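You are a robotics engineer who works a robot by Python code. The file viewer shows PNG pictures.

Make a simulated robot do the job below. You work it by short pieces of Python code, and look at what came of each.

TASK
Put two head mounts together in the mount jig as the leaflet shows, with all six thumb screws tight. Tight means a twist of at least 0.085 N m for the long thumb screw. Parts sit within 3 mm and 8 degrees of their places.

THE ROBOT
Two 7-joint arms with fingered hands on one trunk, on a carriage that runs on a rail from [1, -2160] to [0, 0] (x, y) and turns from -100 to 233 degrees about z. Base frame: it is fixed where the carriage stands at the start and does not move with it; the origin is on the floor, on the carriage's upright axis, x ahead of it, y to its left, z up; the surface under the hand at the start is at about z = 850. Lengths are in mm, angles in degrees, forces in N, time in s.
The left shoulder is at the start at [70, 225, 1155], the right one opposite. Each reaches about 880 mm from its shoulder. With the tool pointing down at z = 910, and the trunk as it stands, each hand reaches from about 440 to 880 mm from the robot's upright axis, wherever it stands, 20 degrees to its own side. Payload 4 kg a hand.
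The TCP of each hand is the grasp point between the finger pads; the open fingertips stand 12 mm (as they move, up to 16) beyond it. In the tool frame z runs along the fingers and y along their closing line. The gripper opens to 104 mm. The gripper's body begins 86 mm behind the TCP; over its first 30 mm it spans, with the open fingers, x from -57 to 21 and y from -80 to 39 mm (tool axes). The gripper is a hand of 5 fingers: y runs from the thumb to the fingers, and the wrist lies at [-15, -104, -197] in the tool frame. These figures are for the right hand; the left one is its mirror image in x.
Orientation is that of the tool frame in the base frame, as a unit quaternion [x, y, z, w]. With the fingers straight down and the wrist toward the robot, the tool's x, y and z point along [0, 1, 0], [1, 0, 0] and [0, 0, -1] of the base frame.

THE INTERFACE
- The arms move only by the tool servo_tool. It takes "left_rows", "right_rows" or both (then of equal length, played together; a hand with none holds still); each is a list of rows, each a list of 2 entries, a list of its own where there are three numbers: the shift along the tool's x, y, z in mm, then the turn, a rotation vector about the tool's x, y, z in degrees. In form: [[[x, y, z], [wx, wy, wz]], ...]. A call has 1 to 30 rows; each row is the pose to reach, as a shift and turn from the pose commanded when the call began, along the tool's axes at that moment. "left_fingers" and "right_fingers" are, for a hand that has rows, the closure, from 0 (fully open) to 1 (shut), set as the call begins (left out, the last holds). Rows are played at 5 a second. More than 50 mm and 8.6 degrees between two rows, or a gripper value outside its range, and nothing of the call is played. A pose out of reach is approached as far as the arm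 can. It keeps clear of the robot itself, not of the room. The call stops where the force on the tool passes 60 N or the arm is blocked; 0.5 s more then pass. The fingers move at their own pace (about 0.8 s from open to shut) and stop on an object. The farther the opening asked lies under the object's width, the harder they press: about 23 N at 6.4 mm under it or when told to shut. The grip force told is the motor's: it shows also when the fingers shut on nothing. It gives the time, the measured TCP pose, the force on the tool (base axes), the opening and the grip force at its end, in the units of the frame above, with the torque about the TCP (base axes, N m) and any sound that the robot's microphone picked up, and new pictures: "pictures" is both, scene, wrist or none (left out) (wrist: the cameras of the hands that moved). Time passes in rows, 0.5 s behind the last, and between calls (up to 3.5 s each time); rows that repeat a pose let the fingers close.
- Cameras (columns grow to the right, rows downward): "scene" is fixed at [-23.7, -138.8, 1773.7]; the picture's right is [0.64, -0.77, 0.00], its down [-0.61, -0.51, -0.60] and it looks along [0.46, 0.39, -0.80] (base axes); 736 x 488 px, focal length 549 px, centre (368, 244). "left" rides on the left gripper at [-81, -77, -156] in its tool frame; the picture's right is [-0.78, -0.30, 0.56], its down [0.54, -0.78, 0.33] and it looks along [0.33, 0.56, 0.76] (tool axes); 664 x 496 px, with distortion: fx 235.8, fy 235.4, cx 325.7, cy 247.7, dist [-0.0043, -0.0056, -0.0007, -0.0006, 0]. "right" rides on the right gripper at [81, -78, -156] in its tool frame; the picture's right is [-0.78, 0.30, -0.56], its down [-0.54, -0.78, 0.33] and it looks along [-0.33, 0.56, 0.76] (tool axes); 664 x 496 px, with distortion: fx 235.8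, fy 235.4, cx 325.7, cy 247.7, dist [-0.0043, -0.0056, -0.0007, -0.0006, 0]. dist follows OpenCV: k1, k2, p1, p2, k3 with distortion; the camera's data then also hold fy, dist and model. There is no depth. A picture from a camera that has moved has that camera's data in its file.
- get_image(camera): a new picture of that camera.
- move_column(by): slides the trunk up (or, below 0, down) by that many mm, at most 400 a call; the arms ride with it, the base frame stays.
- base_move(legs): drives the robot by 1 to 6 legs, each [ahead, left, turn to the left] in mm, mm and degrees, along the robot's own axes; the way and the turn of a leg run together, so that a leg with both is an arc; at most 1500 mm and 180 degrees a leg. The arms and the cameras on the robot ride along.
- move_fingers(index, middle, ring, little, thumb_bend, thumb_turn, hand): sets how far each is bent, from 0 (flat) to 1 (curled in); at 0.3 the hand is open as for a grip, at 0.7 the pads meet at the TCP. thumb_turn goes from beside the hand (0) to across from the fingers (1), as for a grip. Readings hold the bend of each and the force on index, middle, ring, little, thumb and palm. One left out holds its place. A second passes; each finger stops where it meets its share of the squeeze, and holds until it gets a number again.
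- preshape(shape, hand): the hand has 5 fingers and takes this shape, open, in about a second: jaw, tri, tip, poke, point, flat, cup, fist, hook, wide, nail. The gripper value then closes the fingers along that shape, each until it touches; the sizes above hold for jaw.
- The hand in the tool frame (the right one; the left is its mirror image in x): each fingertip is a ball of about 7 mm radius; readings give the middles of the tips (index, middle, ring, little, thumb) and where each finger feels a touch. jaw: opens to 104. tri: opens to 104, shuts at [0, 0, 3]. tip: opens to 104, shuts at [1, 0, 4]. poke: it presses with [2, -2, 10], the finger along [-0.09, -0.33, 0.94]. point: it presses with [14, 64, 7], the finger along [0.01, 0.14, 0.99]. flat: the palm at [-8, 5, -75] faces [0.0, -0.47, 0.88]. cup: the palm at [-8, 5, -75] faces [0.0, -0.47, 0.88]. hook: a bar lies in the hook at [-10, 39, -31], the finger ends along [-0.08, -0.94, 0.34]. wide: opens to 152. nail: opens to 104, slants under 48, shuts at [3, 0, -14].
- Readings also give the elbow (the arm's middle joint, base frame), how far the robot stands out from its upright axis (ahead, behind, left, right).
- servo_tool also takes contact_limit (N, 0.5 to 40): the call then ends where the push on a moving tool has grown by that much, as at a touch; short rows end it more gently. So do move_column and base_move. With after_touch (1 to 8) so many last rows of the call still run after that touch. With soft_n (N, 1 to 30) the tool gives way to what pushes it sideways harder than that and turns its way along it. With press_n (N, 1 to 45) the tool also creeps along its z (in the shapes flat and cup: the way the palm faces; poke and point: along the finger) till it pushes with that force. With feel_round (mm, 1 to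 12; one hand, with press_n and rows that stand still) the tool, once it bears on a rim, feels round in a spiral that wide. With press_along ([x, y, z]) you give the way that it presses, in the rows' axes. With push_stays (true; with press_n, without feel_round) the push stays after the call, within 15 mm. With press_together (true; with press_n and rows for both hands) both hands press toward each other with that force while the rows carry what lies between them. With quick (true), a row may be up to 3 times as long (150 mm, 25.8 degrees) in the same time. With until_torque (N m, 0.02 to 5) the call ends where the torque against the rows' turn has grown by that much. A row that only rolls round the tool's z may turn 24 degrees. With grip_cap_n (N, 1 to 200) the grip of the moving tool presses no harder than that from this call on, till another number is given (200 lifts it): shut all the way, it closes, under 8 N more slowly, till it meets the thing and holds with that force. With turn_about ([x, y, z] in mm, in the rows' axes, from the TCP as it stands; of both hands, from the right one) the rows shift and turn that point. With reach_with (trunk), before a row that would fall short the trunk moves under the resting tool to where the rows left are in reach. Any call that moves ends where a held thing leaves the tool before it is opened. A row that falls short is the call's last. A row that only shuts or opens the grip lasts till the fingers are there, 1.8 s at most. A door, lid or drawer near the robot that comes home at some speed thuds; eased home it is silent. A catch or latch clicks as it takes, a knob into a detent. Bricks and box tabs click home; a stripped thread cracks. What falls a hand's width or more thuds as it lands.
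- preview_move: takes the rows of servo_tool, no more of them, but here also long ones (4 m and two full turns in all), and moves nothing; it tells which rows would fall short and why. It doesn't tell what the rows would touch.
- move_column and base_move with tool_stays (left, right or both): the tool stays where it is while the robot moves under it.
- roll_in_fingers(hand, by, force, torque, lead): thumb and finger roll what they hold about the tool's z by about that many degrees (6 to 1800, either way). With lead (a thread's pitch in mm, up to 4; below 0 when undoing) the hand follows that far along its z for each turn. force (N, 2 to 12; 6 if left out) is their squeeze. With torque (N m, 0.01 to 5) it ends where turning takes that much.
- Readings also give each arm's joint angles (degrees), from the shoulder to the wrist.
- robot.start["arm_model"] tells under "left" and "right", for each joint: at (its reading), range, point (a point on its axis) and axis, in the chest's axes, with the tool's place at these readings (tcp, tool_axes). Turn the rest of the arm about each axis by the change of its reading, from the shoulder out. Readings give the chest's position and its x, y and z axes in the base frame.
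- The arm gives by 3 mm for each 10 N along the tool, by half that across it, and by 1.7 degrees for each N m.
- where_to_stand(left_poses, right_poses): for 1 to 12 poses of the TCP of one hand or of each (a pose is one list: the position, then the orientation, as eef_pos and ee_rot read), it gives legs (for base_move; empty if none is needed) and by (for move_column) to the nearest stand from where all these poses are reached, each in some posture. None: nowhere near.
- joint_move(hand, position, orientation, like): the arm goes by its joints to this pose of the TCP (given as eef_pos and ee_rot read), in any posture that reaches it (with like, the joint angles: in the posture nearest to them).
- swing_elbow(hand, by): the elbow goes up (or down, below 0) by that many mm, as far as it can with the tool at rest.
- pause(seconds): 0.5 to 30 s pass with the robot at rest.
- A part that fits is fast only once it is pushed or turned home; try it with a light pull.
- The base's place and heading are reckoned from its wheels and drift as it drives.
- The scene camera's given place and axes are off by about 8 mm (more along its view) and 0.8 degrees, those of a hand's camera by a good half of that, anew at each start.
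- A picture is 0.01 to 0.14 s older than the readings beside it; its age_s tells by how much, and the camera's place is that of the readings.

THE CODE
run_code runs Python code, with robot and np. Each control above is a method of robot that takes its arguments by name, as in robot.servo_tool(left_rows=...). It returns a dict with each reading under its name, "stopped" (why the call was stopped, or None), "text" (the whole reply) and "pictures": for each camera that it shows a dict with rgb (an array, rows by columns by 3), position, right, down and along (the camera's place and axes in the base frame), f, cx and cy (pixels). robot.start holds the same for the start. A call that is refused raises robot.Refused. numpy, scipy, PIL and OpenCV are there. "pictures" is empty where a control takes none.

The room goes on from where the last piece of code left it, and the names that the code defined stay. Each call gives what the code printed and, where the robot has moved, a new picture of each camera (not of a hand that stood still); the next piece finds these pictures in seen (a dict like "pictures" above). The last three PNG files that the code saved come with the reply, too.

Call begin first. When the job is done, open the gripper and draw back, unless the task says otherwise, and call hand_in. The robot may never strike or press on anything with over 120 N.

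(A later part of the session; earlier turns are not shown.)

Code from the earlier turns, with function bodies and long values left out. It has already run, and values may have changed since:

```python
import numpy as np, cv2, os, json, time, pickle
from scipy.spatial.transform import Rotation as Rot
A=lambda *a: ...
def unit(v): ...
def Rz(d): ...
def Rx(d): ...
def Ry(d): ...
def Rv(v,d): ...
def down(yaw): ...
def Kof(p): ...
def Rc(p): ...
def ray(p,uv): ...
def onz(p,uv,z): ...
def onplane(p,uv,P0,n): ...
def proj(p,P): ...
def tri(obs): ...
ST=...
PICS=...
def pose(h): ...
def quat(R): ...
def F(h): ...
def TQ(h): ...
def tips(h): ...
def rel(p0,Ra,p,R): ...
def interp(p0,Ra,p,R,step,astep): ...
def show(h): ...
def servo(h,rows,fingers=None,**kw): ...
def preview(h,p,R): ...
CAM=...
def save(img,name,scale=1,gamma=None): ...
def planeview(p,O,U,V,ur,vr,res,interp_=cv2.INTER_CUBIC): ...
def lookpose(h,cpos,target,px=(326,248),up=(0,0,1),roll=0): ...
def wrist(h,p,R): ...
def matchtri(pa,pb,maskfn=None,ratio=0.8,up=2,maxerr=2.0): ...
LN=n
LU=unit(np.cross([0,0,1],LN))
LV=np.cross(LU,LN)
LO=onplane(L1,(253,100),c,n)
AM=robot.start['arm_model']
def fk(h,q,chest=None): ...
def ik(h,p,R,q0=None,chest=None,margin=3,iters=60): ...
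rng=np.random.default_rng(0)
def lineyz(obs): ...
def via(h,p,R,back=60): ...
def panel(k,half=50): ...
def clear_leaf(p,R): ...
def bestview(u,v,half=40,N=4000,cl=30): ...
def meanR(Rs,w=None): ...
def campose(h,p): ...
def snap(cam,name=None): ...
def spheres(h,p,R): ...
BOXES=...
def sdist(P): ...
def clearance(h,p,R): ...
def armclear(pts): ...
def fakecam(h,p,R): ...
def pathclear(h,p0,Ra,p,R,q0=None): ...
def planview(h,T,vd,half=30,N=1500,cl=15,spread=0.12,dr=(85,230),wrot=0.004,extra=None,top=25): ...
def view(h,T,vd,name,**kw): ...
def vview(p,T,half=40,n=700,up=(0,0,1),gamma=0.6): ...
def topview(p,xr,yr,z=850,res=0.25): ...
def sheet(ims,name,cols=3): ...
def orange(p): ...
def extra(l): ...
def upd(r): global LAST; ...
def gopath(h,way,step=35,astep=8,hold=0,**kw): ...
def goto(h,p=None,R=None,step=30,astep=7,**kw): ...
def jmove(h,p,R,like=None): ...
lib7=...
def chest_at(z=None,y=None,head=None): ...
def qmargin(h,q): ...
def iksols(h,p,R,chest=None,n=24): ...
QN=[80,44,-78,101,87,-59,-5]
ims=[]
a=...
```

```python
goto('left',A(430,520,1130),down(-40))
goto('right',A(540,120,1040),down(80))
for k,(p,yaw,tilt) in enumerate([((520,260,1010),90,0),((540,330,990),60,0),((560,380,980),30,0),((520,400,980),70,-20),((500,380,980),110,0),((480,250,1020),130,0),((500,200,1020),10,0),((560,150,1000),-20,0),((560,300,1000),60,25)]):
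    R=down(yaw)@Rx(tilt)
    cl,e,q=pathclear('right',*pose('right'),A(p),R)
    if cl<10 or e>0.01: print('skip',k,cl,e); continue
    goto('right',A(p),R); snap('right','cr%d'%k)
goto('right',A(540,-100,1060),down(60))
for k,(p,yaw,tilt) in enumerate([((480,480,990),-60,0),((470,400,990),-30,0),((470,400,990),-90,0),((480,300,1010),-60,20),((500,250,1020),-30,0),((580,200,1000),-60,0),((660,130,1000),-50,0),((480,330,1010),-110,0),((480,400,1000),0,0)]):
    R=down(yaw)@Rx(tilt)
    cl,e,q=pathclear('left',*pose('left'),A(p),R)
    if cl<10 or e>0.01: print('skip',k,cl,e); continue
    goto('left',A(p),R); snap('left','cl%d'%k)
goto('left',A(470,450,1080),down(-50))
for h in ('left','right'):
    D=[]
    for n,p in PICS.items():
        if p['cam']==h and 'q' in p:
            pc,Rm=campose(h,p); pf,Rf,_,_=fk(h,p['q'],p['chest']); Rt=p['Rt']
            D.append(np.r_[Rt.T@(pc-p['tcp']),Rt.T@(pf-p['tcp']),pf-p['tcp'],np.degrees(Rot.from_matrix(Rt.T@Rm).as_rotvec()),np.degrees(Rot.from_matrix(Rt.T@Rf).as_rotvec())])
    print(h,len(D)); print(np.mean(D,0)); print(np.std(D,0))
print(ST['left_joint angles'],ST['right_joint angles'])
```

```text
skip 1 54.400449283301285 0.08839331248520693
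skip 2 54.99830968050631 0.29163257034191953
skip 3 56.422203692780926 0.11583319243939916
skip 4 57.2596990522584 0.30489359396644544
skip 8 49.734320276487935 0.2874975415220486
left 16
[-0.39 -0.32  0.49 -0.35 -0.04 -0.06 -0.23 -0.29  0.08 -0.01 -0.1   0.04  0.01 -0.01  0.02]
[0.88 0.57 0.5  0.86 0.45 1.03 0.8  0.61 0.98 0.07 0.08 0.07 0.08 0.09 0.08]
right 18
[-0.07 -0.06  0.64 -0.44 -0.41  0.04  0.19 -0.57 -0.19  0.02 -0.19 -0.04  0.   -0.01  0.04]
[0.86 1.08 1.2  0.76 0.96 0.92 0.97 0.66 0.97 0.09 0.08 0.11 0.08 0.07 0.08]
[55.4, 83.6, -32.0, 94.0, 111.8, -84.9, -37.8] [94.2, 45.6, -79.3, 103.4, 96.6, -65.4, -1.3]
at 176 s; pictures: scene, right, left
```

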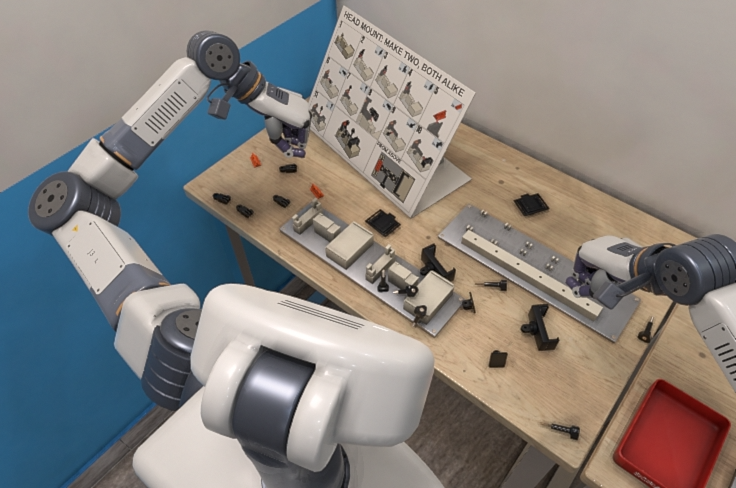

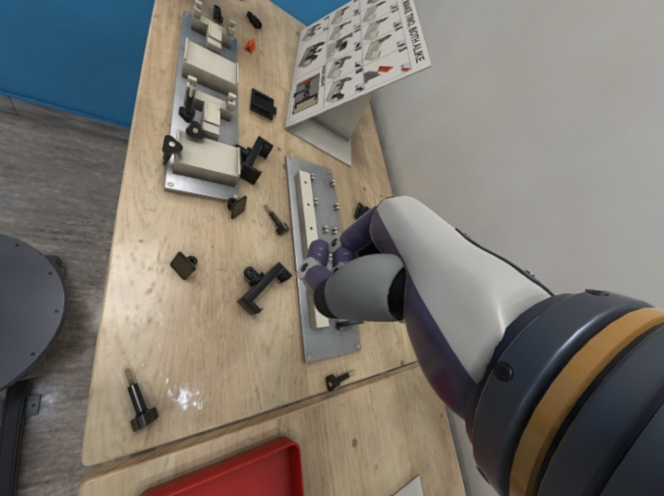

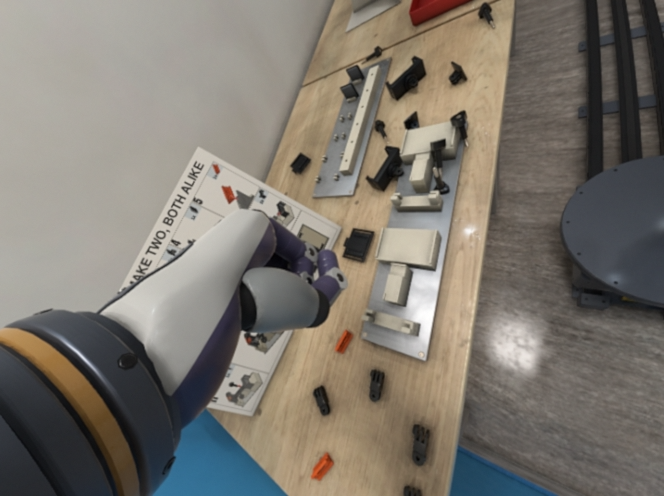

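```python
lib8=r'''
import scipy.sparse as sp
def handmask(h,shape='fist'):
    m=np.full((496,664),255,np.uint8)
    poly=np.array([(0,318),(50,302),(100,303),(115,283),(185,237),(235,202),(270,203),(300,232),(342,243),(354,285),(336,325),(305,338),(248,340),(228,385),(190,435),(178,470),(155,496),(0,496)])
    if shape!='fist': poly=np.array([(0,318),(50,302),(100,303),(115,283),(185,237),(235,200),(275,200),(335,222),(375,280),(385,385),(350,400),(300,385),(245,350),(228,385),(190,435),(178,470),(155,496),(0,496)])
    if h=='right':
        poly=np.c_[651-poly[:,0],poly[:,1]-np.where(poly[:,1]<496,12,0)]; poly[poly[:,0]>=651,0]=664
    cv2.fillPoly(m,[poly.astype(np.int32)],0)
    return cv2.erode(m,np.ones((7,7),np.uint8))
def fused(p):
    h=p['cam']; pc,Rm=campose(h,p if 'raw' not in p else p['raw']); P=[p['tcp'],pc]; Rs=[p['Rt'],Rm]; w=[1,1]
    if 'q' in p:
        pf,Rf,_,_=fk(h,p['q'],p['chest']); P.append(pf); Rs.append(Rf); w.append(1.5)
    return np.average(P,0,w),meanR(Rs,w)
def setcam(p,c,R):
    if 'raw' not in p: p['raw']={k:p[k] for k in('position','right','down','along')}
    p['position']=A(c); p['right'],p['down'],p['along']=R.T.copy()
def ortho(p,pl):
    O,U,V,ur,vr,res=pl
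    us=np.arange(ur[0],ur[1],res*8); vs=np.arange(vr[0],vr[1],res*8)
    W=int(round((ur[1]-ur[0])/res)); H=int(round((vr[1]-vr[0])/res))
    P=O+(ur[0]+np.arange(W)*res)[None,:,None]*U+(vr[0]+np.arange(H)*res)[:,None,None]*V
    uv=proj(p,P).astype(np.float32)
    g=np.log(cv2.cvtColor(p['rgb'],cv2.COLOR_RGB2GRAY).astype(np.float32)+25)
    im=cv2.remap(g,uv[...,0],uv[...,1],cv2.INTER_CUBIC,borderMode=cv2.BORDER_REPLICATE)
    m=cv2.remap(handmask(p['cam'],p.get('shape','fist')),uv[...,0],uv[...,1],cv2.INTER_NEAREST)>0
    return im,m
def resol(p,P,U,V):
    uv=proj(p,P); J=np.stack([proj(p,P+U)-uv,proj(p,P+V)-uv],-1)
    return np.linalg.svd(J,compute_uv=False)[:,1],J
def band(im,s1,s2): return cv2.GaussianBlur(im,(0,0),s1)-cv2.GaussianBlur(im,(0,0),s2)
def peak(c):
    j,i=np.unravel_index(np.argmax(c),c.shape)
    if not(1<j<c.shape[0]-2 and 1<i<c.shape[1]-2): return None
    g=A((c[j,i+1]-c[j,i-1])/2,(c[j+1,i]-c[j-1,i])/2)
    hxy=(c[j+1,i+1]-c[j+1,i-1]-c[j-1,i+1]+c[j-1,i-1])/4
    Hs=-A([[c[j,i+1]-2*c[j,i]+c[j,i-1],hxy],[hxy,c[j+1,i]-2*c[j,i]+c[j-1,i]]])
    ev=np.linalg.eigvalsh(Hs)
    if ev[0]<=1e-5: return None
    d=np.linalg.solve(Hs,g)
    if abs(d).max()>1.5: return None
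    return A(i,j)+d,c[j,i],Hs
def tableok(P):
    x,y=P[:,0],P[:,1]
    ok=(x>392)&(x<905)&(y>-215)&(y<735)
    ok&=~((x>412)&(x<565)&(y>60)&(y<515))&~((x>615)&(x<780)&(y>-205)&(y<235))
    ok&=~((y>270)&(x>615+(y-290)*0.2))
    return ok
def getobs(names,pl,anch,half,srch,minres,thr,dark=True):
    O,U,V,ur,vr,res=pl; P=O+anch[:,:1]*U+anch[:,1:]*V
    ij=np.round((anch-A(ur[0],vr[0]))/res).astype(int); hp=int(half/res); sp_=int(srch/res)
    IM={};RS={};JJ={}
    for n in names:
        p=PICS[n]; rs,J=resol(p,P,U,V); uv=proj(p,P)
        ok=(rs>minres)&(uv[:,0]>0)&(uv[:,0]<664)&(uv[:,1]>0)&(uv[:,1]<496)&((p['position']-P)@np.cross(V,U)>0)
        if ok.sum()<3: continue
        im,m=ortho(p,pl)
        if dark: m&=im>np.log(55+25)
        m=cv2.erode(m.astype(np.uint8),np.ones((2*hp+9,2*hp+9),np.uint8))>0
        ok&=m[ij[:,1],ij[:,0]]
        if ok.sum()<3: continue
        IM[n]=band(im,0.7/res,4/res); RS[n]=np.where(ok,rs,0); JJ[n]=J
    ns=list(IM); Rm=np.array([RS[n] for n in ns]); obs=[]
    for k in range(len(anch)):
        o=np.argsort(-Rm[:,k]); o=o[Rm[o,k]>0]
        if len(o)<2: continue
        i,j=ij[k]; T=IM[ns[o[0]]][j-hp:j+hp+1,i-hp:i+hp+1]; L=[]
        for b in o[1:]:
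            Wd=IM[ns[b]][j-hp-sp_:j+hp+sp_+1,i-hp-sp_:i+hp+sp_+1]
            pk=peak(cv2.matchTemplate(Wd,T,cv2.TM_CCOEFF_NORMED))
            if pk is None or pk[1]<thr: continue
            d=(pk[0]-sp_)*res; Inf=pk[2]/res**2/max(1-pk[1],0.04)*15
            Cv=np.linalg.inv(Inf)+np.eye(2)*(0.1/Rm[b,k])**2
            J=JJ[ns[b]][k]; Wt=np.linalg.cholesky(np.linalg.inv(J@Cv@J.T)).T
            L.append((ns[b],k,proj(PICS[ns[b]],P[k]+d[0]*U+d[1]*V),Wt))
        if L: obs+=L+[(ns[o[0]],k,proj(PICS[ns[o[0]]],P[k]),np.eye(2)/0.15)]
    return obs,P
'''
open('/workdir/lib8.py','w').write(lib8); exec(lib8)
names=[n for n in PICS if not (n[0]=='t' and n[1:].isdigit() and n not in('t0','t9'))]
HE={h:(CAM[h][0].copy(),CAM[h][1].copy()) for h in CAM}
for n in names:
    p=PICS[n]; p['fp'],p['fR']=fused(p); h=p['cam']; setcam(p,p['fp']+p['fR']@HE[h][0],p['fR']@HE[h][1])
TZ=850.
def planes(): return (A(0,0,TZ),A(0,1,0),A(1,0,0),(-260,780),(350,950),0.5),(LO,LU,LV,(-20,440),(-20,320),0.5)
gy,gx=np.meshgrid(np.arange(-220,740,16.),np.arange(392,905,16.)); anT=np.c_[gy.ravel(),gx.ravel()]; anT=anT[tableok(np.c_[anT[:,1],anT[:,0]])]
gu,gv=np.meshgrid(np.arange(20,400,20.),np.arange(18,285,20.)); anL=np.c_[gu.ravel(),gv.ravel()]
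t0=time.time(); plT,plL=planes()
oT,PT=getobs(names,plT,anT,14,12,0.55,0.72); oL,PL=getobs(names,plL,anL,14,12,0.6,0.85,dark=False)
print(len(oT),len(oL),time.time()-t0,os.cpu_count())
from collections import Counter
print(Counter(o[0] for o in oT)); print(Counter(o[0] for o in oL))
```

```text
2439 2182 49.05066752433777 2
Counter({'t0': 127, 'L0': 126, 't9': 115, 'sv0': 108, 'cl6': 108, 'su3': 101, 'sv1': 99, 'L1': 93, 'cr6': 79, 'su4': 75, 'sv2': 72, 'cl0': 70, 'sr0': 69, 'cl4': 66, 'cl5': 64, 'cl2': 62, 'cl3': 60, 'pan41': 59, 'cl1': 57, 'sx2': 50, 'sv5': 48, 'cr7': 46, 'pan20': 43, 'cl8': 41, 'pan31': 41, 'sx5': 40, 'pan21': 39, 'sw3': 36, 'above': 36, 'fin': 35, 'su2': 34, 'sr2': 29, 'cr5': 28, 'cl7': 28, 'p6': 28, 'cr0': 27, 'sw2': 26, 'pan30': 25, 'pan40': 24, 'su0': 22, 'sv3': 21, 'sr3': 16, 'sr1': 15, 'sx4': 14, 'sx3': 11, 'su5': 10, 'pan10': 8, 'su1': 8})
Counter({'L1': 195, 'L0': 148, 't0': 133, 't9': 125, 'fin': 101, 'cr6': 95, 'p11': 94, 'pan30': 89, 'pan31': 86, 'pan10': 84, 'pan20': 79, 'cl8': 76, 'cl1': 75, 'pan11': 71, 'pan40': 71, 'pan21': 69, 'sv1': 66, 'sv3': 66, 'sv5': 62, 'sv2': 62, 'above': 48, 'cl0': 44, 'sv0': 36, 'pan41': 36, 'cr7': 26, 'p6': 25, 'cl5': 24, 'sw2': 22, 'sr0': 19, 'cl2': 17, 'cl7': 16, 'cl4': 13, 'cr5': 9})
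at 176 s; pictures: none, as the robot has not moved
```

```python
lib9=r'''
from scipy.sparse.linalg import spsolve
def projc(X):
    x=X[:,0]/X[:,2]; y=X[:,1]/X[:,2]; r2=x*x+y*y; D=(-0.0043,-0.0056,-0.0007,-0.0006)
    k=1+D[0]*r2+D[1]*r2*r2
    return np.c_[235.8*(x*k+2*D[2]*x*y+D[3]*(r2+2*x*x))+325.7,235.4*(y*k+D[2]*(r2+2*y*y)+2*D[3]*x*y)+247.7]
def rv(v): return Rot.from_rotvec(v).as_matrix()
def BA(names,oT,PT,oL,PL,iters=12,sig=0.5):
    global TZ,LO,LU,LV,LN
    ci={n:i for i,n in enumerate(names)}; pid={}; ob=[]
    for tag,oo in (('T',oT),('L',oL)):
        for n,k,uv,W in oo: ob.append((ci[n],pid.setdefault((tag,k),len(pid)),uv,W))
    X=np.array([(PT if t=='T' else PL)[k] for t,k in pid]); isT=np.array([t=='T' for t,k in pid])
    oc=np.array([o[0] for o in ob]); op=np.array([o[1] for o in ob]); ouv=np.array([o[2] for o in ob]); oW=np.array([o[3] for o in ob])
    C=np.array([PICS[n]['position'] for n in names]); Rm=np.array([Rc(PICS[n]) for n in names])
    hi=np.array([PICS[n]['cam']=='right' for n in names]).astype(int); fp=np.array([PICS[n]['fp'] for n in names]); fR=np.array([PICS[n]['fR'] for n in names])
    he_t=np.array([HE['left'][0],HE['right'][0]]); he_R=np.array([HE['left'][1],HE['right'][1]])
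    nc,npt=len(names),len(X); g=np.zeros(6)  # table z,tilt x,tilt y, leaflet offset,tilts
    def r_obs(dc,dx):
        R=Rm@rv(dc[:,3:]/200); Xc=np.einsum('nij,ni->nj',R[oc],(X+dx)[op]-(C+dc[:,:3])[oc])
        return np.einsum('nij,nj->ni',oW,projc(Xc)-ouv)
    def r_pri(dc,dh):
        Rt=Rm@rv(dc[:,3:]/200)@np.transpose(he_R@rv(dh[:,3:]/200),(0,2,1))[hi]
        pt=C+dc[:,:3]-np.einsum('nij,nj->ni',Rt,(he_t+dh[:,:3])[hi])
        return np.c_[(pt-fp)/sig,np.degrees(Rot.from_matrix(Rt@np.transpose(fR,(0,2,1))).as_rotvec())/0.08]
    def r_pl(dx,g):
        Y=X+dx
        return np.where(isT,Y[:,2]-TZ-g[0]-0*g[1]*(Y[:,0]-600)/300-0*g[2]*(Y[:,1]-250)/300,(Y-LO)@LN-g[3]-g[4]*((Y-LO)@LU)/300-g[5]*((Y-LO)@LV)/300)[:,None]/0.05
    Z=lambda n,k: np.zeros((n,k)); N=6*nc+3*npt+18; e=1e-4
    for it in range(iters):
        r1=r_obs(Z(nc,6),Z(npt,3)); r2=r_pri(Z(nc,6),Z(2,6)); r3=r_pl(Z(npt,3),g)
        c=max(2.5,20*0.6**it); w=1/np.sqrt(1+(r1**2).sum(1)/c**2)
        I=[];Jx=[];V=[]; n1=r1.size; n2=r2.size
        def add(r0,d,cols):
            I.append(r0+np.arange(d.size)); Jx.append(np.repeat(cols,d.shape[1])); V.append(d.ravel()/e)
        for k in range(6):
            d=Z(nc,6); d[:,k]=e; add(0,(r_obs(d,Z(npt,3))-r1)*w[:,None],6*oc+k); add(n1,r_pri(d,Z(2,6))-r2,6*np.arange(nc)+k)
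            d=Z(2,6); d[:,k]=e; add(n1,r_pri(Z(nc,6),d)-r2,6*nc+3*npt+6*hi+k)
            d=np.zeros(6); d[k]=e; add(n1+n2,r_pl(Z(npt,3),g+d)-r3,np.full(npt,6*nc+3*npt+12+k))
        for k in range(3):
            d=Z(npt,3); d[:,k]=e; add(0,(r_obs(Z(nc,6),d)-r1)*w[:,None],6*nc+3*op+k); add(n1+n2,r_pl(d,g)-r3,6*nc+3*np.arange(npt)+k)
        J=sp.csr_matrix((np.concatenate(V),(np.concatenate(I),np.concatenate(Jx))),shape=(n1+n2+npt,N))
        r=np.r_[(r1*w[:,None]).ravel(),r2.ravel(),r3.ravel()]
        dx=-spsolve((J.T@J+1e-4*sp.eye(N)).tocsc(),J.T@r)
        dc=dx[:6*nc].reshape(-1,6); C=C+dc[:,:3]; Rm=Rm@rv(dc[:,3:]/200); X=X+dx[6*nc:6*nc+3*npt].reshape(-1,3)
        dh=dx[-18:-6].reshape(2,6); he_t=he_t+dh[:,:3]; he_R=he_R@rv(dh[:,3:]/200); g=g+dx[-6:]
    nr=np.linalg.norm(r1,axis=1)
    print('median res T,L',np.median(nr[isT[op]]),np.median(nr[~isT[op]]),'outl',(nr>5).mean(),'g',g)
    for k,h in enumerate(('left','right')):
        HE[h]=(he_t[k],he_R[k]); print(h,he_t[k],np.degrees(Rot.from_matrix(CAM[h][1].T@he_R[k]).as_rotvec()),'prior res mean',r2[hi==k].mean(0)*A(sig,sig,sig,.08,.08,.08),'sd',r2[hi==k].std(0)*A(sig,sig,sig,.08,.08,.08))
    for i,n in enumerate(names): setcam(PICS[n],C[i],Rm[i]); PICS[n]['pres']=r2[i]*A(sig,sig,sig,.08,.08,.08)
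    TZ+=g[0]; LO=LO+g[3]*LN; LN=unit(LN-g[4]/300*LU-g[5]/300*LV); LU=unit(np.cross([0,0,1],LN)); LV=np.cross(LU,LN)
'''
open('/workdir/lib9.py','w').write(lib9); exec(lib9)
BA(names,oT,PT,oL,PL); print(TZ)
plT,plL=planes()
oT,PT=getobs(names,plT,anT,14,4,0.55,0.65); oL,PL=getobs(names,plL,anL,14,4,0.6,0.85,dark=False); print(len(oT),len(oL))
BA(names,oT,PT,oL,PL); print(TZ)
```

```text
median res T,L 0.44970209564564245 0.4460479013067298 outl 0.009088941787491886 g [-0.03  0.    0.   -1.56  0.75 -1.91]
left [ -83.98  -76.2  -159.18] [ 0.13  0.02 -0.07] prior res mean [ 0.02 -0.05 -0.01 -0.01  0.02 -0.  ] sd [0.55 0.56 0.54 0.1  0.07 0.08]
right [  75.77  -77.17 -155.96] [-0.11  0.22 -0.31] prior res mean [-0.04  0.1   0.03 -0.01  0.02  0.  ] sd [0.49 0.58 0.52 0.08 0.1  0.1 ]
849.9658219937471
2707 2169
median res T,L 0.4172630742453467 0.3701601073052659 outl 0.003486464315012305 g [ 0.02  0.    0.    0.08 -0.03 -0.04]
left [ -83.97  -76.22 -159.18] [ 0.13  0.02 -0.07] prior res mean [ 0.02 -0.06 -0.02 -0.01  0.02 -0.  ] sd [0.53 0.56 0.54 0.1  0.07 0.08]
right [  75.79  -77.14 -156.01] [-0.12  0.21 -0.32] prior res mean [-0.04  0.1   0.03 -0.    0.02  0.01] sd [0.51 0.6  0.52 0.08 0.09 0.1 ]
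849.9839805660317
at 176 s; pictures: none, as the robot has not moved
```

```python
lib10=r'''
def loggray(p):
    if 'lg' not in p: p['lg']=np.log(cv2.cvtColor(p['rgb'],cv2.COLOR_RGB2GRAY).astype(np.float32)+25)
    return p['lg']
def patch(p,P,U,V,half,res=0.5,withmask=None):
    n=int(half/res)+12; s=np.arange(-n,n+1)*res
    uv=proj(p,P+s[None,:,None]*U+s[:,None,None]*V).astype(np.float32)
    im=cv2.remap(loggray(p),uv[...,0],uv[...,1],cv2.INTER_CUBIC,borderMode=cv2.BORDER_REPLICATE)
    if withmask is not None:
        m=cv2.remap(withmask,uv[14:-14:3,14:-14:3,0].copy(),uv[14:-14:3,14:-14:3,1].copy(),cv2.INTER_NEAREST)
        if m.min()==0: return None
    return band(im,0.7/res,4/res)[12:-12,12:-12]
def buildmap(obs,P,U,V,tag):
    by={}
    for n,k,uv,W in obs:
        if np.linalg.norm(W@(proj(PICS[n],P[k])-uv))<3: by.setdefault(k,[]).append(n)
    out=[]
    for k,ns in by.items():
        if len(ns)<2: continue
        w=np.array([resol(PICS[n],P[k][None],U,V)[0][0] for n in ns])**4
        out.append((P[k],U,V,(sum(wi*patch(PICS[n],P[k],U,V,14) for wi,n in zip(w,ns))/w.sum()).astype(np.float32),tag))
    return out
def localize(p,srch=3,sig=0.55,sigr=0.09,maxn=110,verbose=False):
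    P=np.array([m[0] for m in MAP]); uv=proj(p,P); hm=handmask(p['cam'],p.get('shape','fist'))
    hmT=hm*(cv2.erode(cv2.cvtColor(p['rgb'],cv2.COLOR_RGB2GRAY),np.ones((3,3),np.uint8))>50)
    U=np.array([m[1] for m in MAP]); V=np.array([m[2] for m in MAP]); rs,JJ=resol(p,P,U,V)
    ok=(uv[:,0]>10)&(uv[:,0]<654)&(uv[:,1]>10)&(uv[:,1]<486)&(rs>0.42)&(((p['position']-P)*np.cross(V,U)).sum(1)>0)
    idx=np.where(ok)[0]; idx=idx[hm[uv[idx,1].astype(int),uv[idx,0].astype(int)]>0]
    idx=idx[np.argsort(-rs[idx]*np.random.default_rng(0).uniform(0.4,1,len(idx)))]; ob=[]
    for k in idx[:350]:
        Pk,Uk,Vk,T,tag=MAP[k]; w=patch(p,Pk,Uk,Vk,14+srch,withmask=hmT if tag=='T' else hm)
        if w is None: continue
        pk=peak(cv2.matchTemplate(w,T,cv2.TM_CCOEFF_NORMED))
        if pk is None or pk[1]<(0.62 if tag=='T' else 0.8): continue
        d=(pk[0]-int(srch/0.5))*0.5; Cv=np.linalg.inv(pk[2]/0.25/max(1-pk[1],0.04)*15)+np.eye(2)*(0.1/rs[k])**2
        ob.append((Pk,proj(p,Pk+d[0]*Uk+d[1]*Vk),np.linalg.cholesky(np.linalg.inv(JJ[k]@Cv@JJ[k].T)).T))
        if len(ob)>=maxn: break
    h=p['cam']; p['nloc']=len(ob); p['lsd']=np.full(3,sig)
    if len(ob)>=4:
        X=np.array([o[0] for o in ob]); ouv=np.array([o[1] for o in ob]); W=np.array([o[2] for o in ob])
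        def cam(x):
            R=rv(np.radians(x[3:]))@p['fR']; return p['fp']+x[:3]+R@HE[h][0],R@HE[h][1]
        def ro(x):
            c,R=cam(x); return np.einsum('nij,nj->ni',W,projc((X-c)@R)-ouv)
        x=np.r_[p['vp']-p['fp'],np.degrees(Rot.from_matrix(p['vR']@p['fR'].T).as_rotvec())]
        for it in range(10):
            r=ro(x); w=1/np.sqrt(1+(r**2).sum(1)/max(1.5,20*0.5**it)**2)
            f=lambda x: np.r_[(ro(x)*w[:,None]).ravel(),x[:3]/sig,x[3:]/sigr]
            r0=f(x); J=np.array([(f(x+1e-4*e)-r0)/1e-4 for e in np.eye(6)]).T; x=x-np.linalg.solve(J.T@J,J.T@r0)
        setcam(p,*cam(x)); p['vp']=p['fp']+x[:3]; p['vR']=rv(np.radians(x[3:]))@p['fR']; p['lsd']=np.sqrt(np.diag(np.linalg.inv(J.T@J)))[:3]
        if verbose: print('loc n',len(ob),'d',x,'sd',p['lsd'],'med',np.median(np.linalg.norm(r,axis=1)).round(2))
    return p
WOFF=(np.zeros(3),np.eye(3))   # map frame = WOFF applied to the robot's base frame
def prep(p):
    h=p['cam']; fp,fR=fused(p); p['fp']=WOFF[0]+WOFF[1]@fp; p['fR']=WOFF[1]@fR; p['vp'],p['vR']=p['fp'].copy(),p['fR'].copy()
    setcam(p,p['fp']+p['fR']@HE[h][0],p['fR']@HE[h][1]); return p
def shot(h,name=None,loc=True,verbose=False):
    p=prep(snap(h,name))
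    if loc: localize(p,verbose=verbose)
    return p
TILES=[]
def tile(p,T,half=40,n=600,up=(0,0,1),gamma=0.6):
    T=A(T); d=unit(T-p['position'])
    if abs(d@unit(up))>0.93: up=(1,0,0)
    r=unit(np.cross(d,A(up))); dn=np.cross(d,r)
    im=planeview(p,T,r,dn,(-half,half),(-half,half),2*half/n)[:n,:n]
    return dict(p=p,T=T,r=r,dn=dn,d=d,half=half,n=n,im=np.ascontiguousarray((255*(im/255.)**gamma).astype(np.uint8)))
def t2px(t,P):
    P=np.asarray(P,float); v=P-t['p']['position']; D=np.linalg.norm(t['T']-t['p']['position'])
    s=D/(v@t['d']); return (np.stack([(v@t['r'])*s,(v@t['dn'])*s],-1)+t['half'])/(2*t['half'])*t['n']
def tsheet(ts,name='a.png',cols=3):
    global TILES
    TILES=(ts,cols); sheet([t['im'] for t in ts],name,cols)
def pick(x,y):
    ts,cols=TILES; n=ts[0]['n']; t=ts[int(y//n)*cols+int(x//n)]; s=2*t['half']/n
    return t['p'],proj(t['p'],t['T']+((x%n)*s-t['half'])*t['r']+((y%n)*s-t['half'])*t['dn'])
def ptri(*xy): 
    P,e=tri([pick(*a) for a in xy]); return P,[float(x) for x in e]
def pz(x,y,z): return onz(*pick(x,y),z)
def tline(t,a,b,col=(0,255,0),w=1):
    u=t2px(t,np.array([a,b],float))
    if np.abs(u).max()<1e4: cv2.line(t['im'],tuple((u[0]*16).astype(int)),tuple((u[1]*16).astype(int)),col,w,cv2.LINE_AA,4)
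def tdot(t,P,col=(255,0,0),r=2):
    for u in np.atleast_2d(t2px(t,P)):
        if np.abs(u).max()<1e4: cv2.circle(t['im'],tuple((u*16).astype(int)),int(r*16),col,-1,cv2.LINE_AA,4)
def bestpics(T,vd,k=1,maxang=25,names=None,tmin=0):
    T=A(T); out=[]
    for n,p in PICS.items():
        if 'fp' not in p or (names and n not in names) or p.get('t',0)<tmin: continue
        d=unit(p['position']-T); uv=proj(p,T)
        if d@unit(vd)<np.cos(np.radians(maxang)) or not(25<uv[0]<640 and 25<uv[1]<470) or not handmask(p['cam'])[int(uv[1]),int(uv[0])]: continue
        e1=unit(np.cross(d,[.1,.2,1])); out.append((resol(p,T[None],e1,np.cross(d,e1))[0][0],n))
    return [n for s,n in sorted(out,reverse=True)[:k]]
def view(h,T,vd,name,**kw):
    v=planview(h,T,vd,**kw)
    if v is None: print('no view',name); return None
    r=gopath(h,[(v['pm'],v['Rm']),(v['p'],v['R'])],hold=2)
    a=shot(h,name); a['T']=A(T)
    print(name,'res %.2f'%v['res'],'err %.1f'%np.linalg.norm(pose(h)[0]-v['p']),'nloc',a['nloc'],a['lsd'])
    return a
'''
open('/workdir/lib10.py','w').write(lib10); exec(lib10)
plT,plL=planes()
PT[:,2]=TZ
MAP=buildmap(oT,PT,plT[1],plT[2],'T')+buildmap(oL,PL,LU,LV,'L'); print(len(MAP))
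for n in names:
    p=PICS[n]; h=p['cam']; p['vR']=Rc(p)@HE[h][1].T; p['vp']=p['position']-p['vR']@HE[h][0]
for n in ['t3','t4','t5','t6']:
    t0=time.time(); p=localize(prep(PICS[n]),verbose=True); print(p['vp'],time.time()-t0)
ts=[]
for k,(T,vd) in enumerate([((490,452,885),(0,0,1)),((490,452,885),(0,-1,1.2)),((490,440,885),(-1,0,0.5)),((490,440,885),(0,1,0.8)),((490,390,890),(-1,0.3,0.4)),((490,390,890),(0.5,-0.2,1))]):
    a=view('left',T,vd,'jl%d'%k,half=45,N=1500,dr=(85,200),top=40,wrot=0.005)
    if a is not None: ts.append(tile(a,T,55,620))
tsheet(ts)
```

```text
721
loc n 110 d [ 0.1   0.12 -0.17 -0.03 -0.04  0.02] sd [0.09 0.09 0.1 ] med 0.44
[ 518.82  549.69 1050.91] 0.4172484874725342
loc n 110 d [-0.74  1.    0.12  0.06 -0.03 -0.  ] sd [0.09 0.08 0.09] med 0.43
[ 518.37  545.99 1051.18] 0.40723562240600586
loc n 110 d [-0.02 -0.18 -0.38 -0.07 -0.08  0.02] sd [0.09 0.08 0.09] med 0.47
[ 518.82  542.69 1051.05] 0.4023714065551758
loc n 110 d [-1.84  0.03 -0.53 -0.   -0.08  0.02] sd [0.08 0.08 0.09] med 0.51
[ 518.65  540.17 1051.11] 0.43830108642578125
jl0 res 2.18 err 2.7 nloc 110 [0.04 0.04 0.07]
jl1 res 2.31 err 1.7 nloc 110 [0.03 0.04 0.04]
jl2 res 2.25 err 1.2 nloc 110 [0.06 0.08 0.06]
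jl3 res 2.04 err 0.7 nloc 92 [0.05 0.06 0.07]
jl4 res 2.11 err 1.5 nloc 105 [0.09 0.13 0.09]
jl5 res 1.86 err 1.4 nloc 110 [0.04 0.08 0.06]
at 193 s; pictures: scene, left, a.png
```

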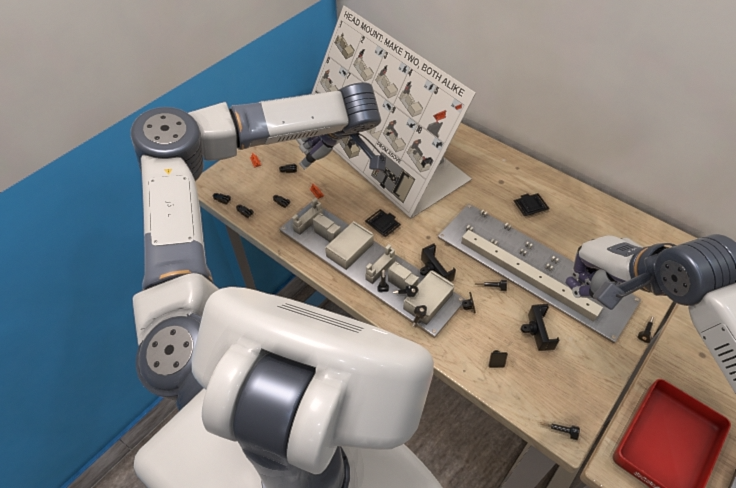

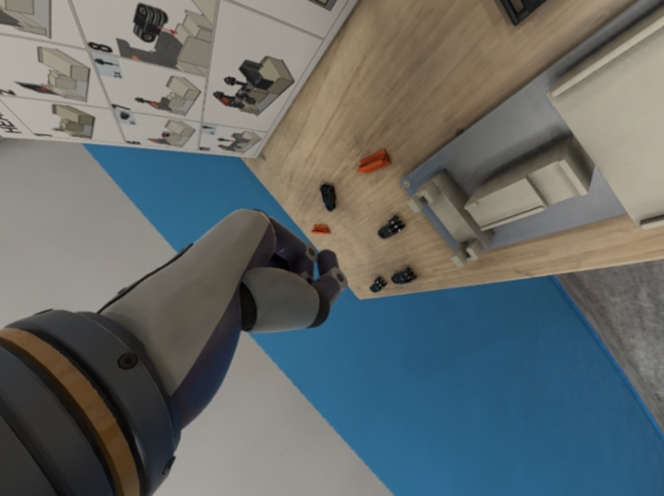

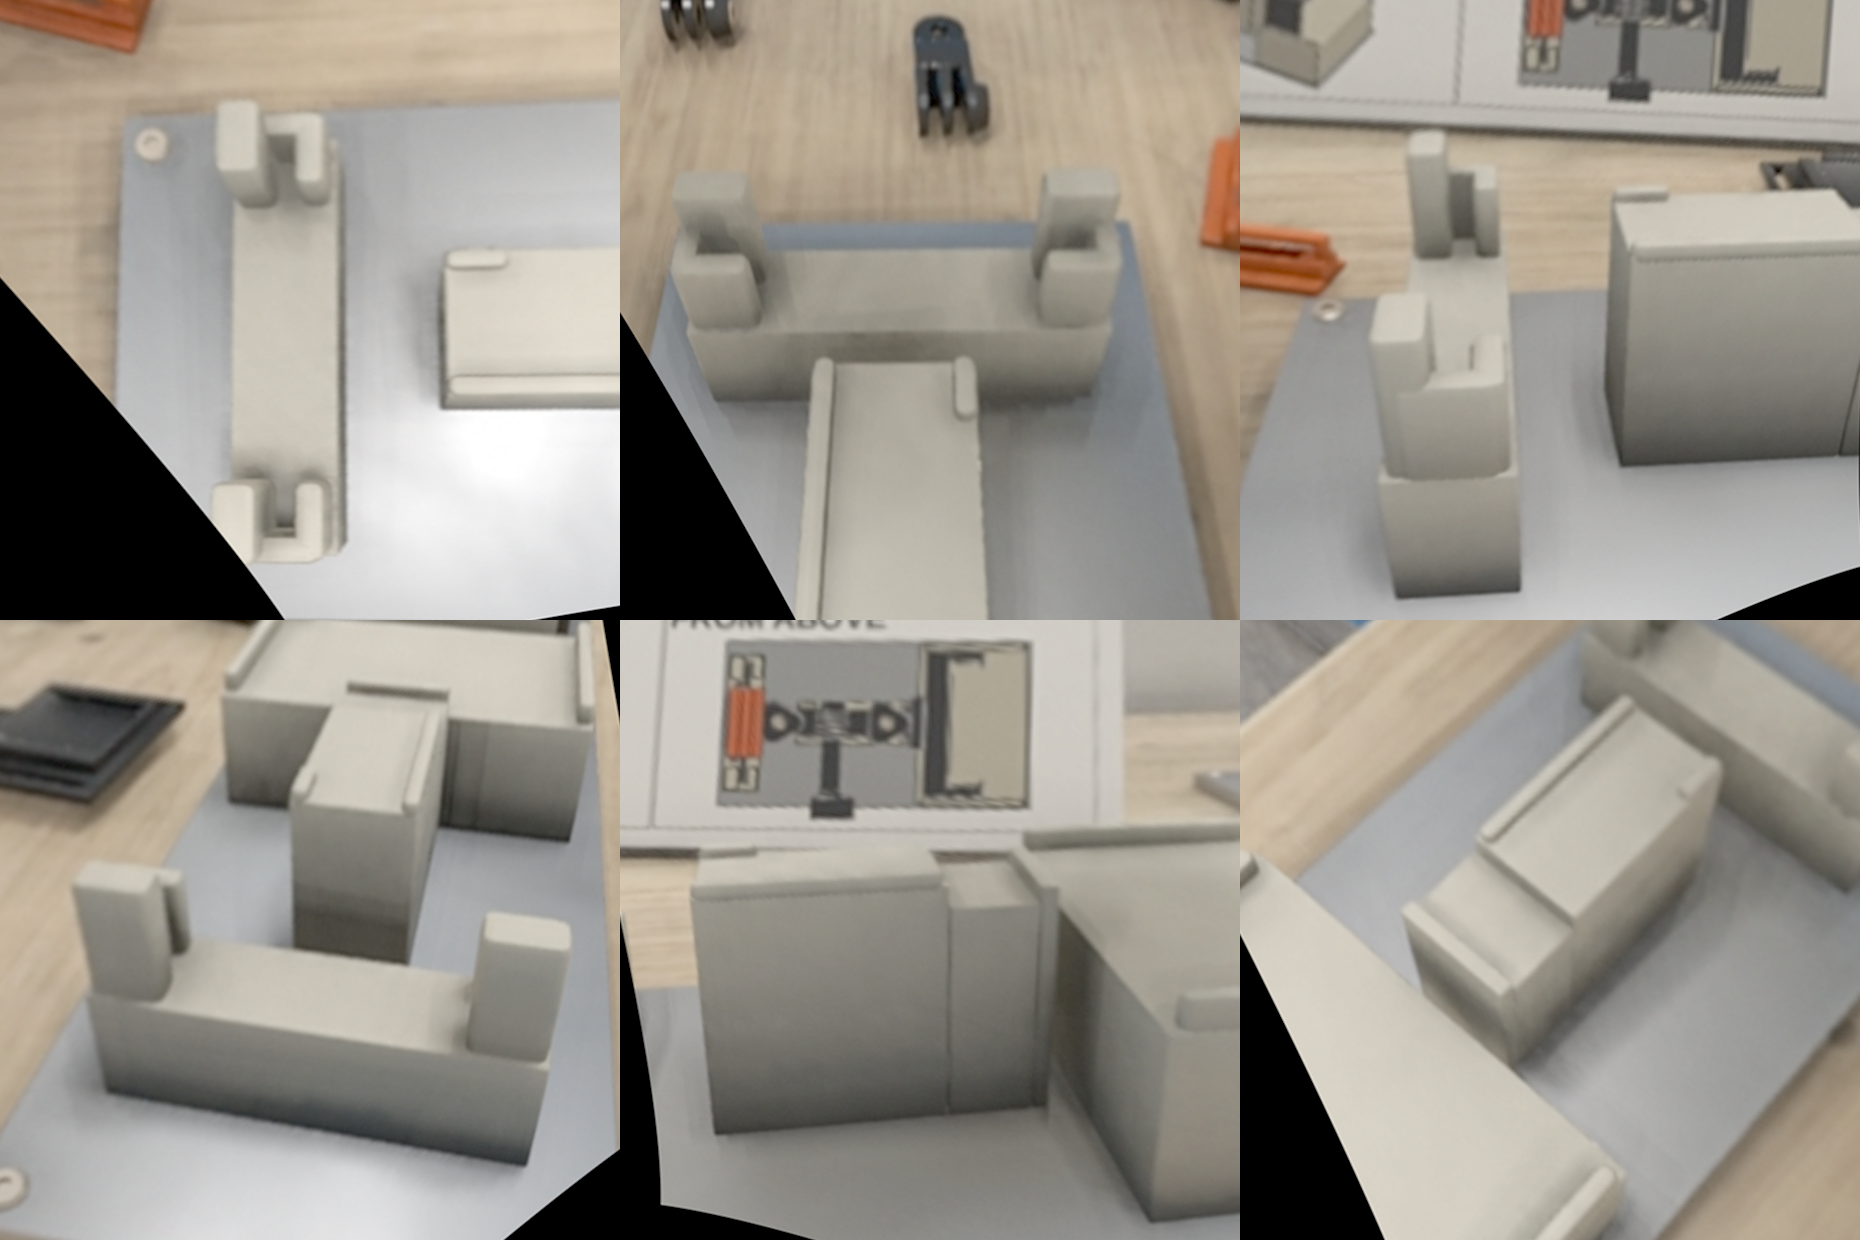

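```python
for n,pts in dict(baseNRt=[(346,548),(688,330),(1518,472)],baseNLt=[(1379,479),(548,1066)],baseFRt=[(1115,330),(340,142)],baseNRb=[(715,401),(1521,591)],baseNLb=[(1395,598),(528,1164)],
  bedNLb=[(1622,464),(410,960),(715,1134)],bedNLt=[(1630,256),(415,812),(693,898)],bedFLt=[(1612,198),(292,798),(446,254)],bedNRt=[(945,888),(1487,846)],bedFR=[(934,851),(1574,918)],stepN=[(1033,905),(1425,915)],
  wallN=[(1048,887),(1408,908),(444,695)],wallF=[(1016,850),(1510,990),(352,686)],
  postNtall=[(235,505),(712,183),(1400,315),(525,928)],postFtall=[(238,125),(1082,180),(1428,140),(112,876)],postNshort=[(312,505),(715,261)],postFshort=[(310,135),(1085,261),(1484,175)],
  screwFL=[(150,145),(1327,310),(8,1187)],fenceF=[(476,259),(964,385),(1640,192),(305,779)],tabNLb=[(1152,1221),(571,840)],tabNLt=[(1170,1035),(590,728)]).items():
    print(n,*ptri(*pts))
```

```text
baseNRt [448.54 446.76 886.06] [3.5, 1.7, 1.9]
baseNLt [448.19 465.49 886.21] [0.8, 1.2]
baseFRt [521.33 446.55 885.7 ] [1.3, 1.2]
baseNRb [447.96 447.29 862.28] [0.3, 0.4]
baseNLb [447.68 465.62 863.15] [0.8, 1.1]
bedNLb [471.23 427.67 866.43] [4.3, 8.4, 8.6]
bedNLt [474.12 428.71 904.1 ] [1.2, 1.1, 0.9]
bedFLt [495.5  428.74 904.2 ] [0.9, 1.0, 0.3]
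bedNRt [475.47 389.98 902.82] [0.1, 0.2]
bedFR [495.6  388.97 903.06] [1.1, 1.4]
stepN [475.37 375.07 899.05] [0.8, 1.0]
wallN [474.26 373.25 902.01] [1.0, 1.9, 1.4]
wallF [495.74 373.42 901.82] [0.9, 0.9, 1.0]
postNtall [455.53 461.11 907.5 ] [7.0, 2.6, 2.0, 2.2]
postFtall [515.51 461.17 907.68] [1.7, 1.4, 0.2, 0.3]
postNshort [456.36 449.68 902.11] [2.3, 2.4]
postFshort [516.   450.63 900.13] [2.0, 1.9, 0.5]
screwFL [529.   488.06 863.1 ] [0.6, 0.3, 0.5]
fenceF [494.32 424.12 905.56] [0.4, 0.5, 0.8, 0.9]
tabNLb [440.86 365.52 863.09] [1.0, 0.5]
tabNLt [441.87 365.3  892.67] [1.2, 0.7]
at 193 s; pictures: none, as the robot has not moved
```

```python
lib11=r'''
from scipy.ndimage import map_coordinates, gaussian_filter1d
def prism(poly,h0,h1,ax='z',top=None):
    poly=np.array(poly,float); n=len(poly); top=poly if top is None else np.array(top,float)
    V=np.r_[np.c_[poly,np.full(n,h0)],np.c_[top,np.full(n,h1)]]
    return {'z':V,'x':V[:,[2,0,1]],'y':V[:,[0,2,1]]}[ax]     # x: poly=(y,z); y: poly=(x,z)
def box(x0,x1,y0,y1,z0,z1): return prism([(x0,y0),(x1,y0),(x1,y1),(x0,y1)],z0,z1)
def circ(cx,cy,r,n=20): 
    a=np.arange(n)*2*np.pi/n; return np.c_[cx+r*np.cos(a),cy+r*np.sin(a)]
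def planes_of(V):
    n=len(V)//2; i=np.arange(n); j=(i+1)%n; c=V.mean(0)
    N=np.r_[np.cross(V[j]-V[i],V[i+n]-V[i]),[np.cross(V[n//3]-V[0],V[2*n//3]-V[0])],[np.cross(V[n+n//3]-V[n],V[n+2*n//3]-V[n])]]
    Q=np.r_[V[:n],[V[0]],[V[n]]]; N=N/np.maximum(np.linalg.norm(N,axis=1),1e-9)[:,None]; N*=np.sign(((Q-c)*N).sum(1))[:,None]
    return N,(N*Q).sum(1)
def rayhit(PL,o,P,tmax):
    D=P-o; hit=np.zeros(len(P),bool)
    for N,d in PL:
        a=D@N.T; b=d-N@o
        with np.errstate(divide='ignore',invalid='ignore'): t=b/a
        t0=np.where(a<0,t,0).max(1); t1=np.where(a>0,t,1e9).min(1)
        hit|=(t0<np.minimum(t1,tmax))
    return hit
def edgesamples(SV,o,occ=(),ds=1.5,silonly=False):
    PL=[planes_of(V) for V in SV]; off=np.cumsum([0]+[len(V) for V in SV]); I0=[];I1=[];T=[];SI=[];OUT=[]
    for s,V in enumerate(SV):
        n=len(V)//2; N,d=PL[s]; fr=N@o-d>0; i=np.arange(n); j=(i+1)%n
        E=np.r_[np.c_[i,j,i,np.full(n,n)],np.c_[i+n,j+n,i,np.full(n,n+1)],np.c_[j,j+n,i,j]]
        sil=fr[E[:,2]]!=fr[E[:,3]]; cre=fr[E[:,2]]&fr[E[:,3]]&((N[E[:,2]]*N[E[:,3]]).sum(1)<0.75)
        for e,sl in zip(E[sil|(cre&(not silonly))],sil[sil|(cre&(not silonly))]):
            L=np.linalg.norm(V[e[0]]-V[e[1]]); k=max(1,int(round(L/ds)))
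            t=(np.arange(k)+.5)/k
            if L>5: t=t[(t*L>0.9)&((1-t)*L>0.9)]
            k=len(t); I0+=[off[s]+e[0]]*k; I1+=[off[s]+e[1]]*k; T+=list(t); SI+=[sl]*k; OUT+=[N[e[2]]+N[e[3]]]*k
    I0=np.array(I0);I1=np.array(I1);T=np.array(T)[:,None];SI=np.array(SI);OUT=np.array(OUT); W=np.concatenate(SV)
    P=W[I0]*(1-T)+W[I1]*T; L=np.linalg.norm(P-o,axis=1)
    nn=np.cross(W[I1]-W[I0],P-o); nn/=np.linalg.norm(nn,axis=1)[:,None]+1e-12; nn*=np.sign((nn*OUT).sum(1)+1e-9)[:,None]
    PLs=[(N,d-0.02) for N,d in PL]; PO=[planes_of(V) for V in occ]
    vis=~rayhit(PLs+PO,o,P,1-0.15/L)
    outer=SI&~rayhit(PL,o,P+0.5*nn,1e9)
    if silonly: vis&=outer
    return I0[vis],I1[vis],T[vis],nn[vis],outer[vis]
def lingray(p):
    if 'gl' not in p: p['gl']=p['rgb'].astype(np.float32)
    return p['gl']
def fitmodel(fn,x0,pics,free,prior=None,occ=None,srch=(4,3,2,1.5,1.5),mode='any',ds=1.5,usemask=True,minc=4,keep=None,verbose=True):
    x=dict(x0); prior=prior or {}
    for sr in srch:
        SV=fn(x); Wv=np.concatenate(SV); ob=[]
        for p in pics:
            oc=occ(p) if callable(occ) else (occ or [])
            I0,I1,T,nn,outer=edgesamples(SV,p['position'],oc,ds,silonly=mode!='any')
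            if len(I0)==0: continue
            P=Wv[I0]*(1-T)+Wv[I1]*T; uv=proj(p,P); tg=proj(p,P+0.1*(Wv[I1]-Wv[I0])/np.linalg.norm(Wv[I1]-Wv[I0],axis=1)[:,None])-uv
            tg/=np.linalg.norm(tg,axis=1)[:,None]+1e-9; n2=np.c_[-tg[:,1],tg[:,0]]; n2*=np.sign((n2*(proj(p,P+0.1*nn)-uv)).sum(1))[:,None]
            ok=(uv[:,0]>5)&(uv[:,0]<658)&(uv[:,1]>5)&(uv[:,1]<490)
            if usemask: ok[ok]&=handmask(p['cam'],p.get('shape','fist'))[uv[ok,1].astype(int),uv[ok,0].astype(int)]>0
            if keep is not None: ok&=keep(p,P,x)
            if not ok.any(): continue
            I0,I1,T,uv,tg,n2=I0[ok],I1[ok],T[ok],uv[ok],tg[ok],n2[ok]
            s=np.arange(-sr-2,sr+2.01,0.25); G=lingray(p)
            if mode=='any': ch=G.mean(2)
            elif mode=='dark': ch=G.mean(2)
            elif mode=='orange': ch=-(G[...,0]-G[...,1])*1.5
            else: ch=mode(G)
            pr=sum(map_coordinates(ch,[uv[:,1:]+s*n2[:,1:]+k*tg[:,1:],uv[:,:1]+s*n2[:,:1]+k*tg[:,:1]],order=1,mode='nearest') for k in(-1,0,1))/3
            g=gaussian_filter1d(pr,2.4,axis=1,order=1)*4
            if mode=='any': g=abs(g)
            sc_=g*np.exp(-0.5*(s/sr)**2)*(abs(s)<=sr)*((g>=np.roll(g,1,1))&(g>=np.roll(g,-1,1))); k=sc_.argmax(1); a=np.arange(len(k)); k=np.clip(k,1,len(s)-2)
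            gm=g[a,k]; dn=g[a,k-1]-2*gm+g[a,k+1]; so=s[k]+0.25*np.clip(0.5*(g[a,k-1]-g[a,k+1])/np.minimum(dn,-1e-6),-1,1)
            ok=(sc_.max(1)>0)&(gm>minc)
            ob.append((p,I0[ok],I1[ok],T[ok],(uv+so[:,None]*n2)[ok],n2[ok],np.minimum(gm[ok]/(4*minc),1)**0.5))
        def res(v):
            y=dict(x); y.update(zip(free,v)); W=np.concatenate(fn(y))
            return np.concatenate([((proj(p,W[a]*(1-T)+W[b]*T)-uv)*n2).sum(1)*w for p,a,b,T,uv,n2,w in ob])
        v=np.array([x[k] for k in free],float); v0=np.array([x0[k] for k in free],float); ps=np.array([prior.get(k,5.) for k in free])
        r0=res(v); J=np.array([(res(v+1e-3*e)-r0)/1e-3 for e in np.eye(len(v))]).T; dv=np.zeros(len(v))
        for it in range(12):
            r=r0+J@dv; w=1/(1+(r/max(0.4,sr*0.7**it*0.6))**2)/0.5**2
            H=J.T@(J*w[:,None])+np.diag(1/ps**2); dv=-np.linalg.solve(H,J.T@(w*r0)+(v-v0)/ps**2)
        x.update(zip(free,v+dv))
    sd=np.sqrt(np.diag(np.linalg.inv(H))); x['_sd']=dict(zip(free,sd)); x['_med']=np.median(abs(r)); x['_n']=len(r)
    if verbose: print(' '.join(f'{k}={x[k]:.2f}({s:.2f})' for k,s in zip(free,sd)),'| n',len(r),'med %.2f'%x['_med'])
    return x
def draw(t,SV,occ=(),col=(0,255,0),silonly=False,ds=0.7,r=0.9):
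    I0,I1,T,nn,outer=edgesamples(SV,t['p']['position'],occ,ds,silonly); W=np.concatenate(SV)
    tdot(t,W[I0]*(1-T)+W[I1]*T,col,r); return t
def xf(SV,p,R): return [V@R.T+p for V in SV]
def sym(x0,x1,*a): return [box(x0,x1,*a),box(-x1,-x0,*a)]
def jiglocal(g):
    z0=g['z0']
    S=[box(-g['bw'],g['bw'],g['by0'],g['by1'],z0,g['bz'])]
    S+=sym(g['px0'],g['px1'],g['sl'],g['ty1'],g['bz'],g['tz'])+sym(g['px0'],g['px1'],g['sy0'],-g['sl'],g['bz'],g['sz'])+sym(g['ex'],g['px1'],-g['sl'],g['sl'],g['bz'],g['sz'])
    S+=[box(-g['dw'],g['dw'],g['dy1'],g['dy0'],z0,g['dz']),box(-g['dw'],g['dw'],g['wy0'],g['dy1'],z0,g['stz']),box(-g['dw'],g['dw'],g['wy1'],g['wy0'],z0,g['wz'])]
    S+=[box(-g['dw'],-g['fi'],g['dy1']+0.5,g['dy0']-0.5,g['dz'],g['fz']),box(g['fi'],g['dw'],g['fy'],g['dy0']-0.5,g['dz'],g['fz'])]
    S+=[box(-g['tw'],g['tw'],g['cy1'],g['cy0'],z0,g['cz'])]+sym(g['ri'],g['tw']-0.3,g['cy1']+1,g['cy0']-2,g['cz'],g['rz'])
    return S
def jigfn(g): return xf(jiglocal(g),A(g['x'],g['y'],0),Rz(g['yaw']))
'''
open('/workdir/lib11.py','w').write(lib11); exec(lib11)
G0=dict(x=485,y=455.4,yaw=0,z0=862,bw=36.7,by0=-9,by1=10,bz=886,px0=24,px1=36.5,sl=1.8,ty1=9.6,tz=908,sy0=-7.5,sz=901.5,ex=31.5,dw=10.7,dy0=-26.7,dy1=-66,dz=903.8,wy0=-80.5,wy1=-83,stz=899,wz=902.5,fi=7.9,fz=905.8,fy=-36,tw=44,cy0=-90,cy1=-145,cz=893,ri=39.5,rz=897)
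JP=[PICS[n] for n in ['jl0','jl1','jl2','jl3','jl4','jl5','sv2','sv3','sv5','cl1','cl2','cl3']]
G=fitmodel(jigfn,G0,JP,[k for k in G0 if k not in('y',)],prior={k:2. for k in G0},minc=2,srch=(4,3,2,2,1.5,1.5))
ts=[draw(tile(PICS['jl%d'%k],PICS['jl%d'%k]['T'],50,620),jigfn(G),col=(255,0,0),ds=1.0) for k in range(6)]; tsheet(ts)
```

```text
x=484.67(0.01) yaw=0.06(0.01) z0=862.11(0.02) bw=36.78(0.02) by0=-8.32(0.02) by1=10.27(0.02) bz=885.60(0.03) px0=24.60(0.02) px1=36.04(0.02) sl=2.65(0.02) ty1=8.97(0.03) tz=907.34(0.04) sy0=-7.11(0.03) sz=900.15(0.04) ex=32.85(0.05) dw=11.21(0.01) dy0=-26.44(0.02) dy1=-66.32(0.02) dz=904.19(0.02) wy0=-81.28(0.02) wy1=-83.94(0.02) stz=899.99(0.05) wz=902.31(0.06) fi=8.69(0.02) fz=905.78(0.03) fy=-35.93(0.07) tw=43.47(0.01) cy0=-89.64(0.01) cy1=-145.41(0.03) cz=892.53(0.02) ri=40.33(0.02) rz=897.25(0.03) | n 10337 med 0.31
at 193 s; pictures: a.png
```

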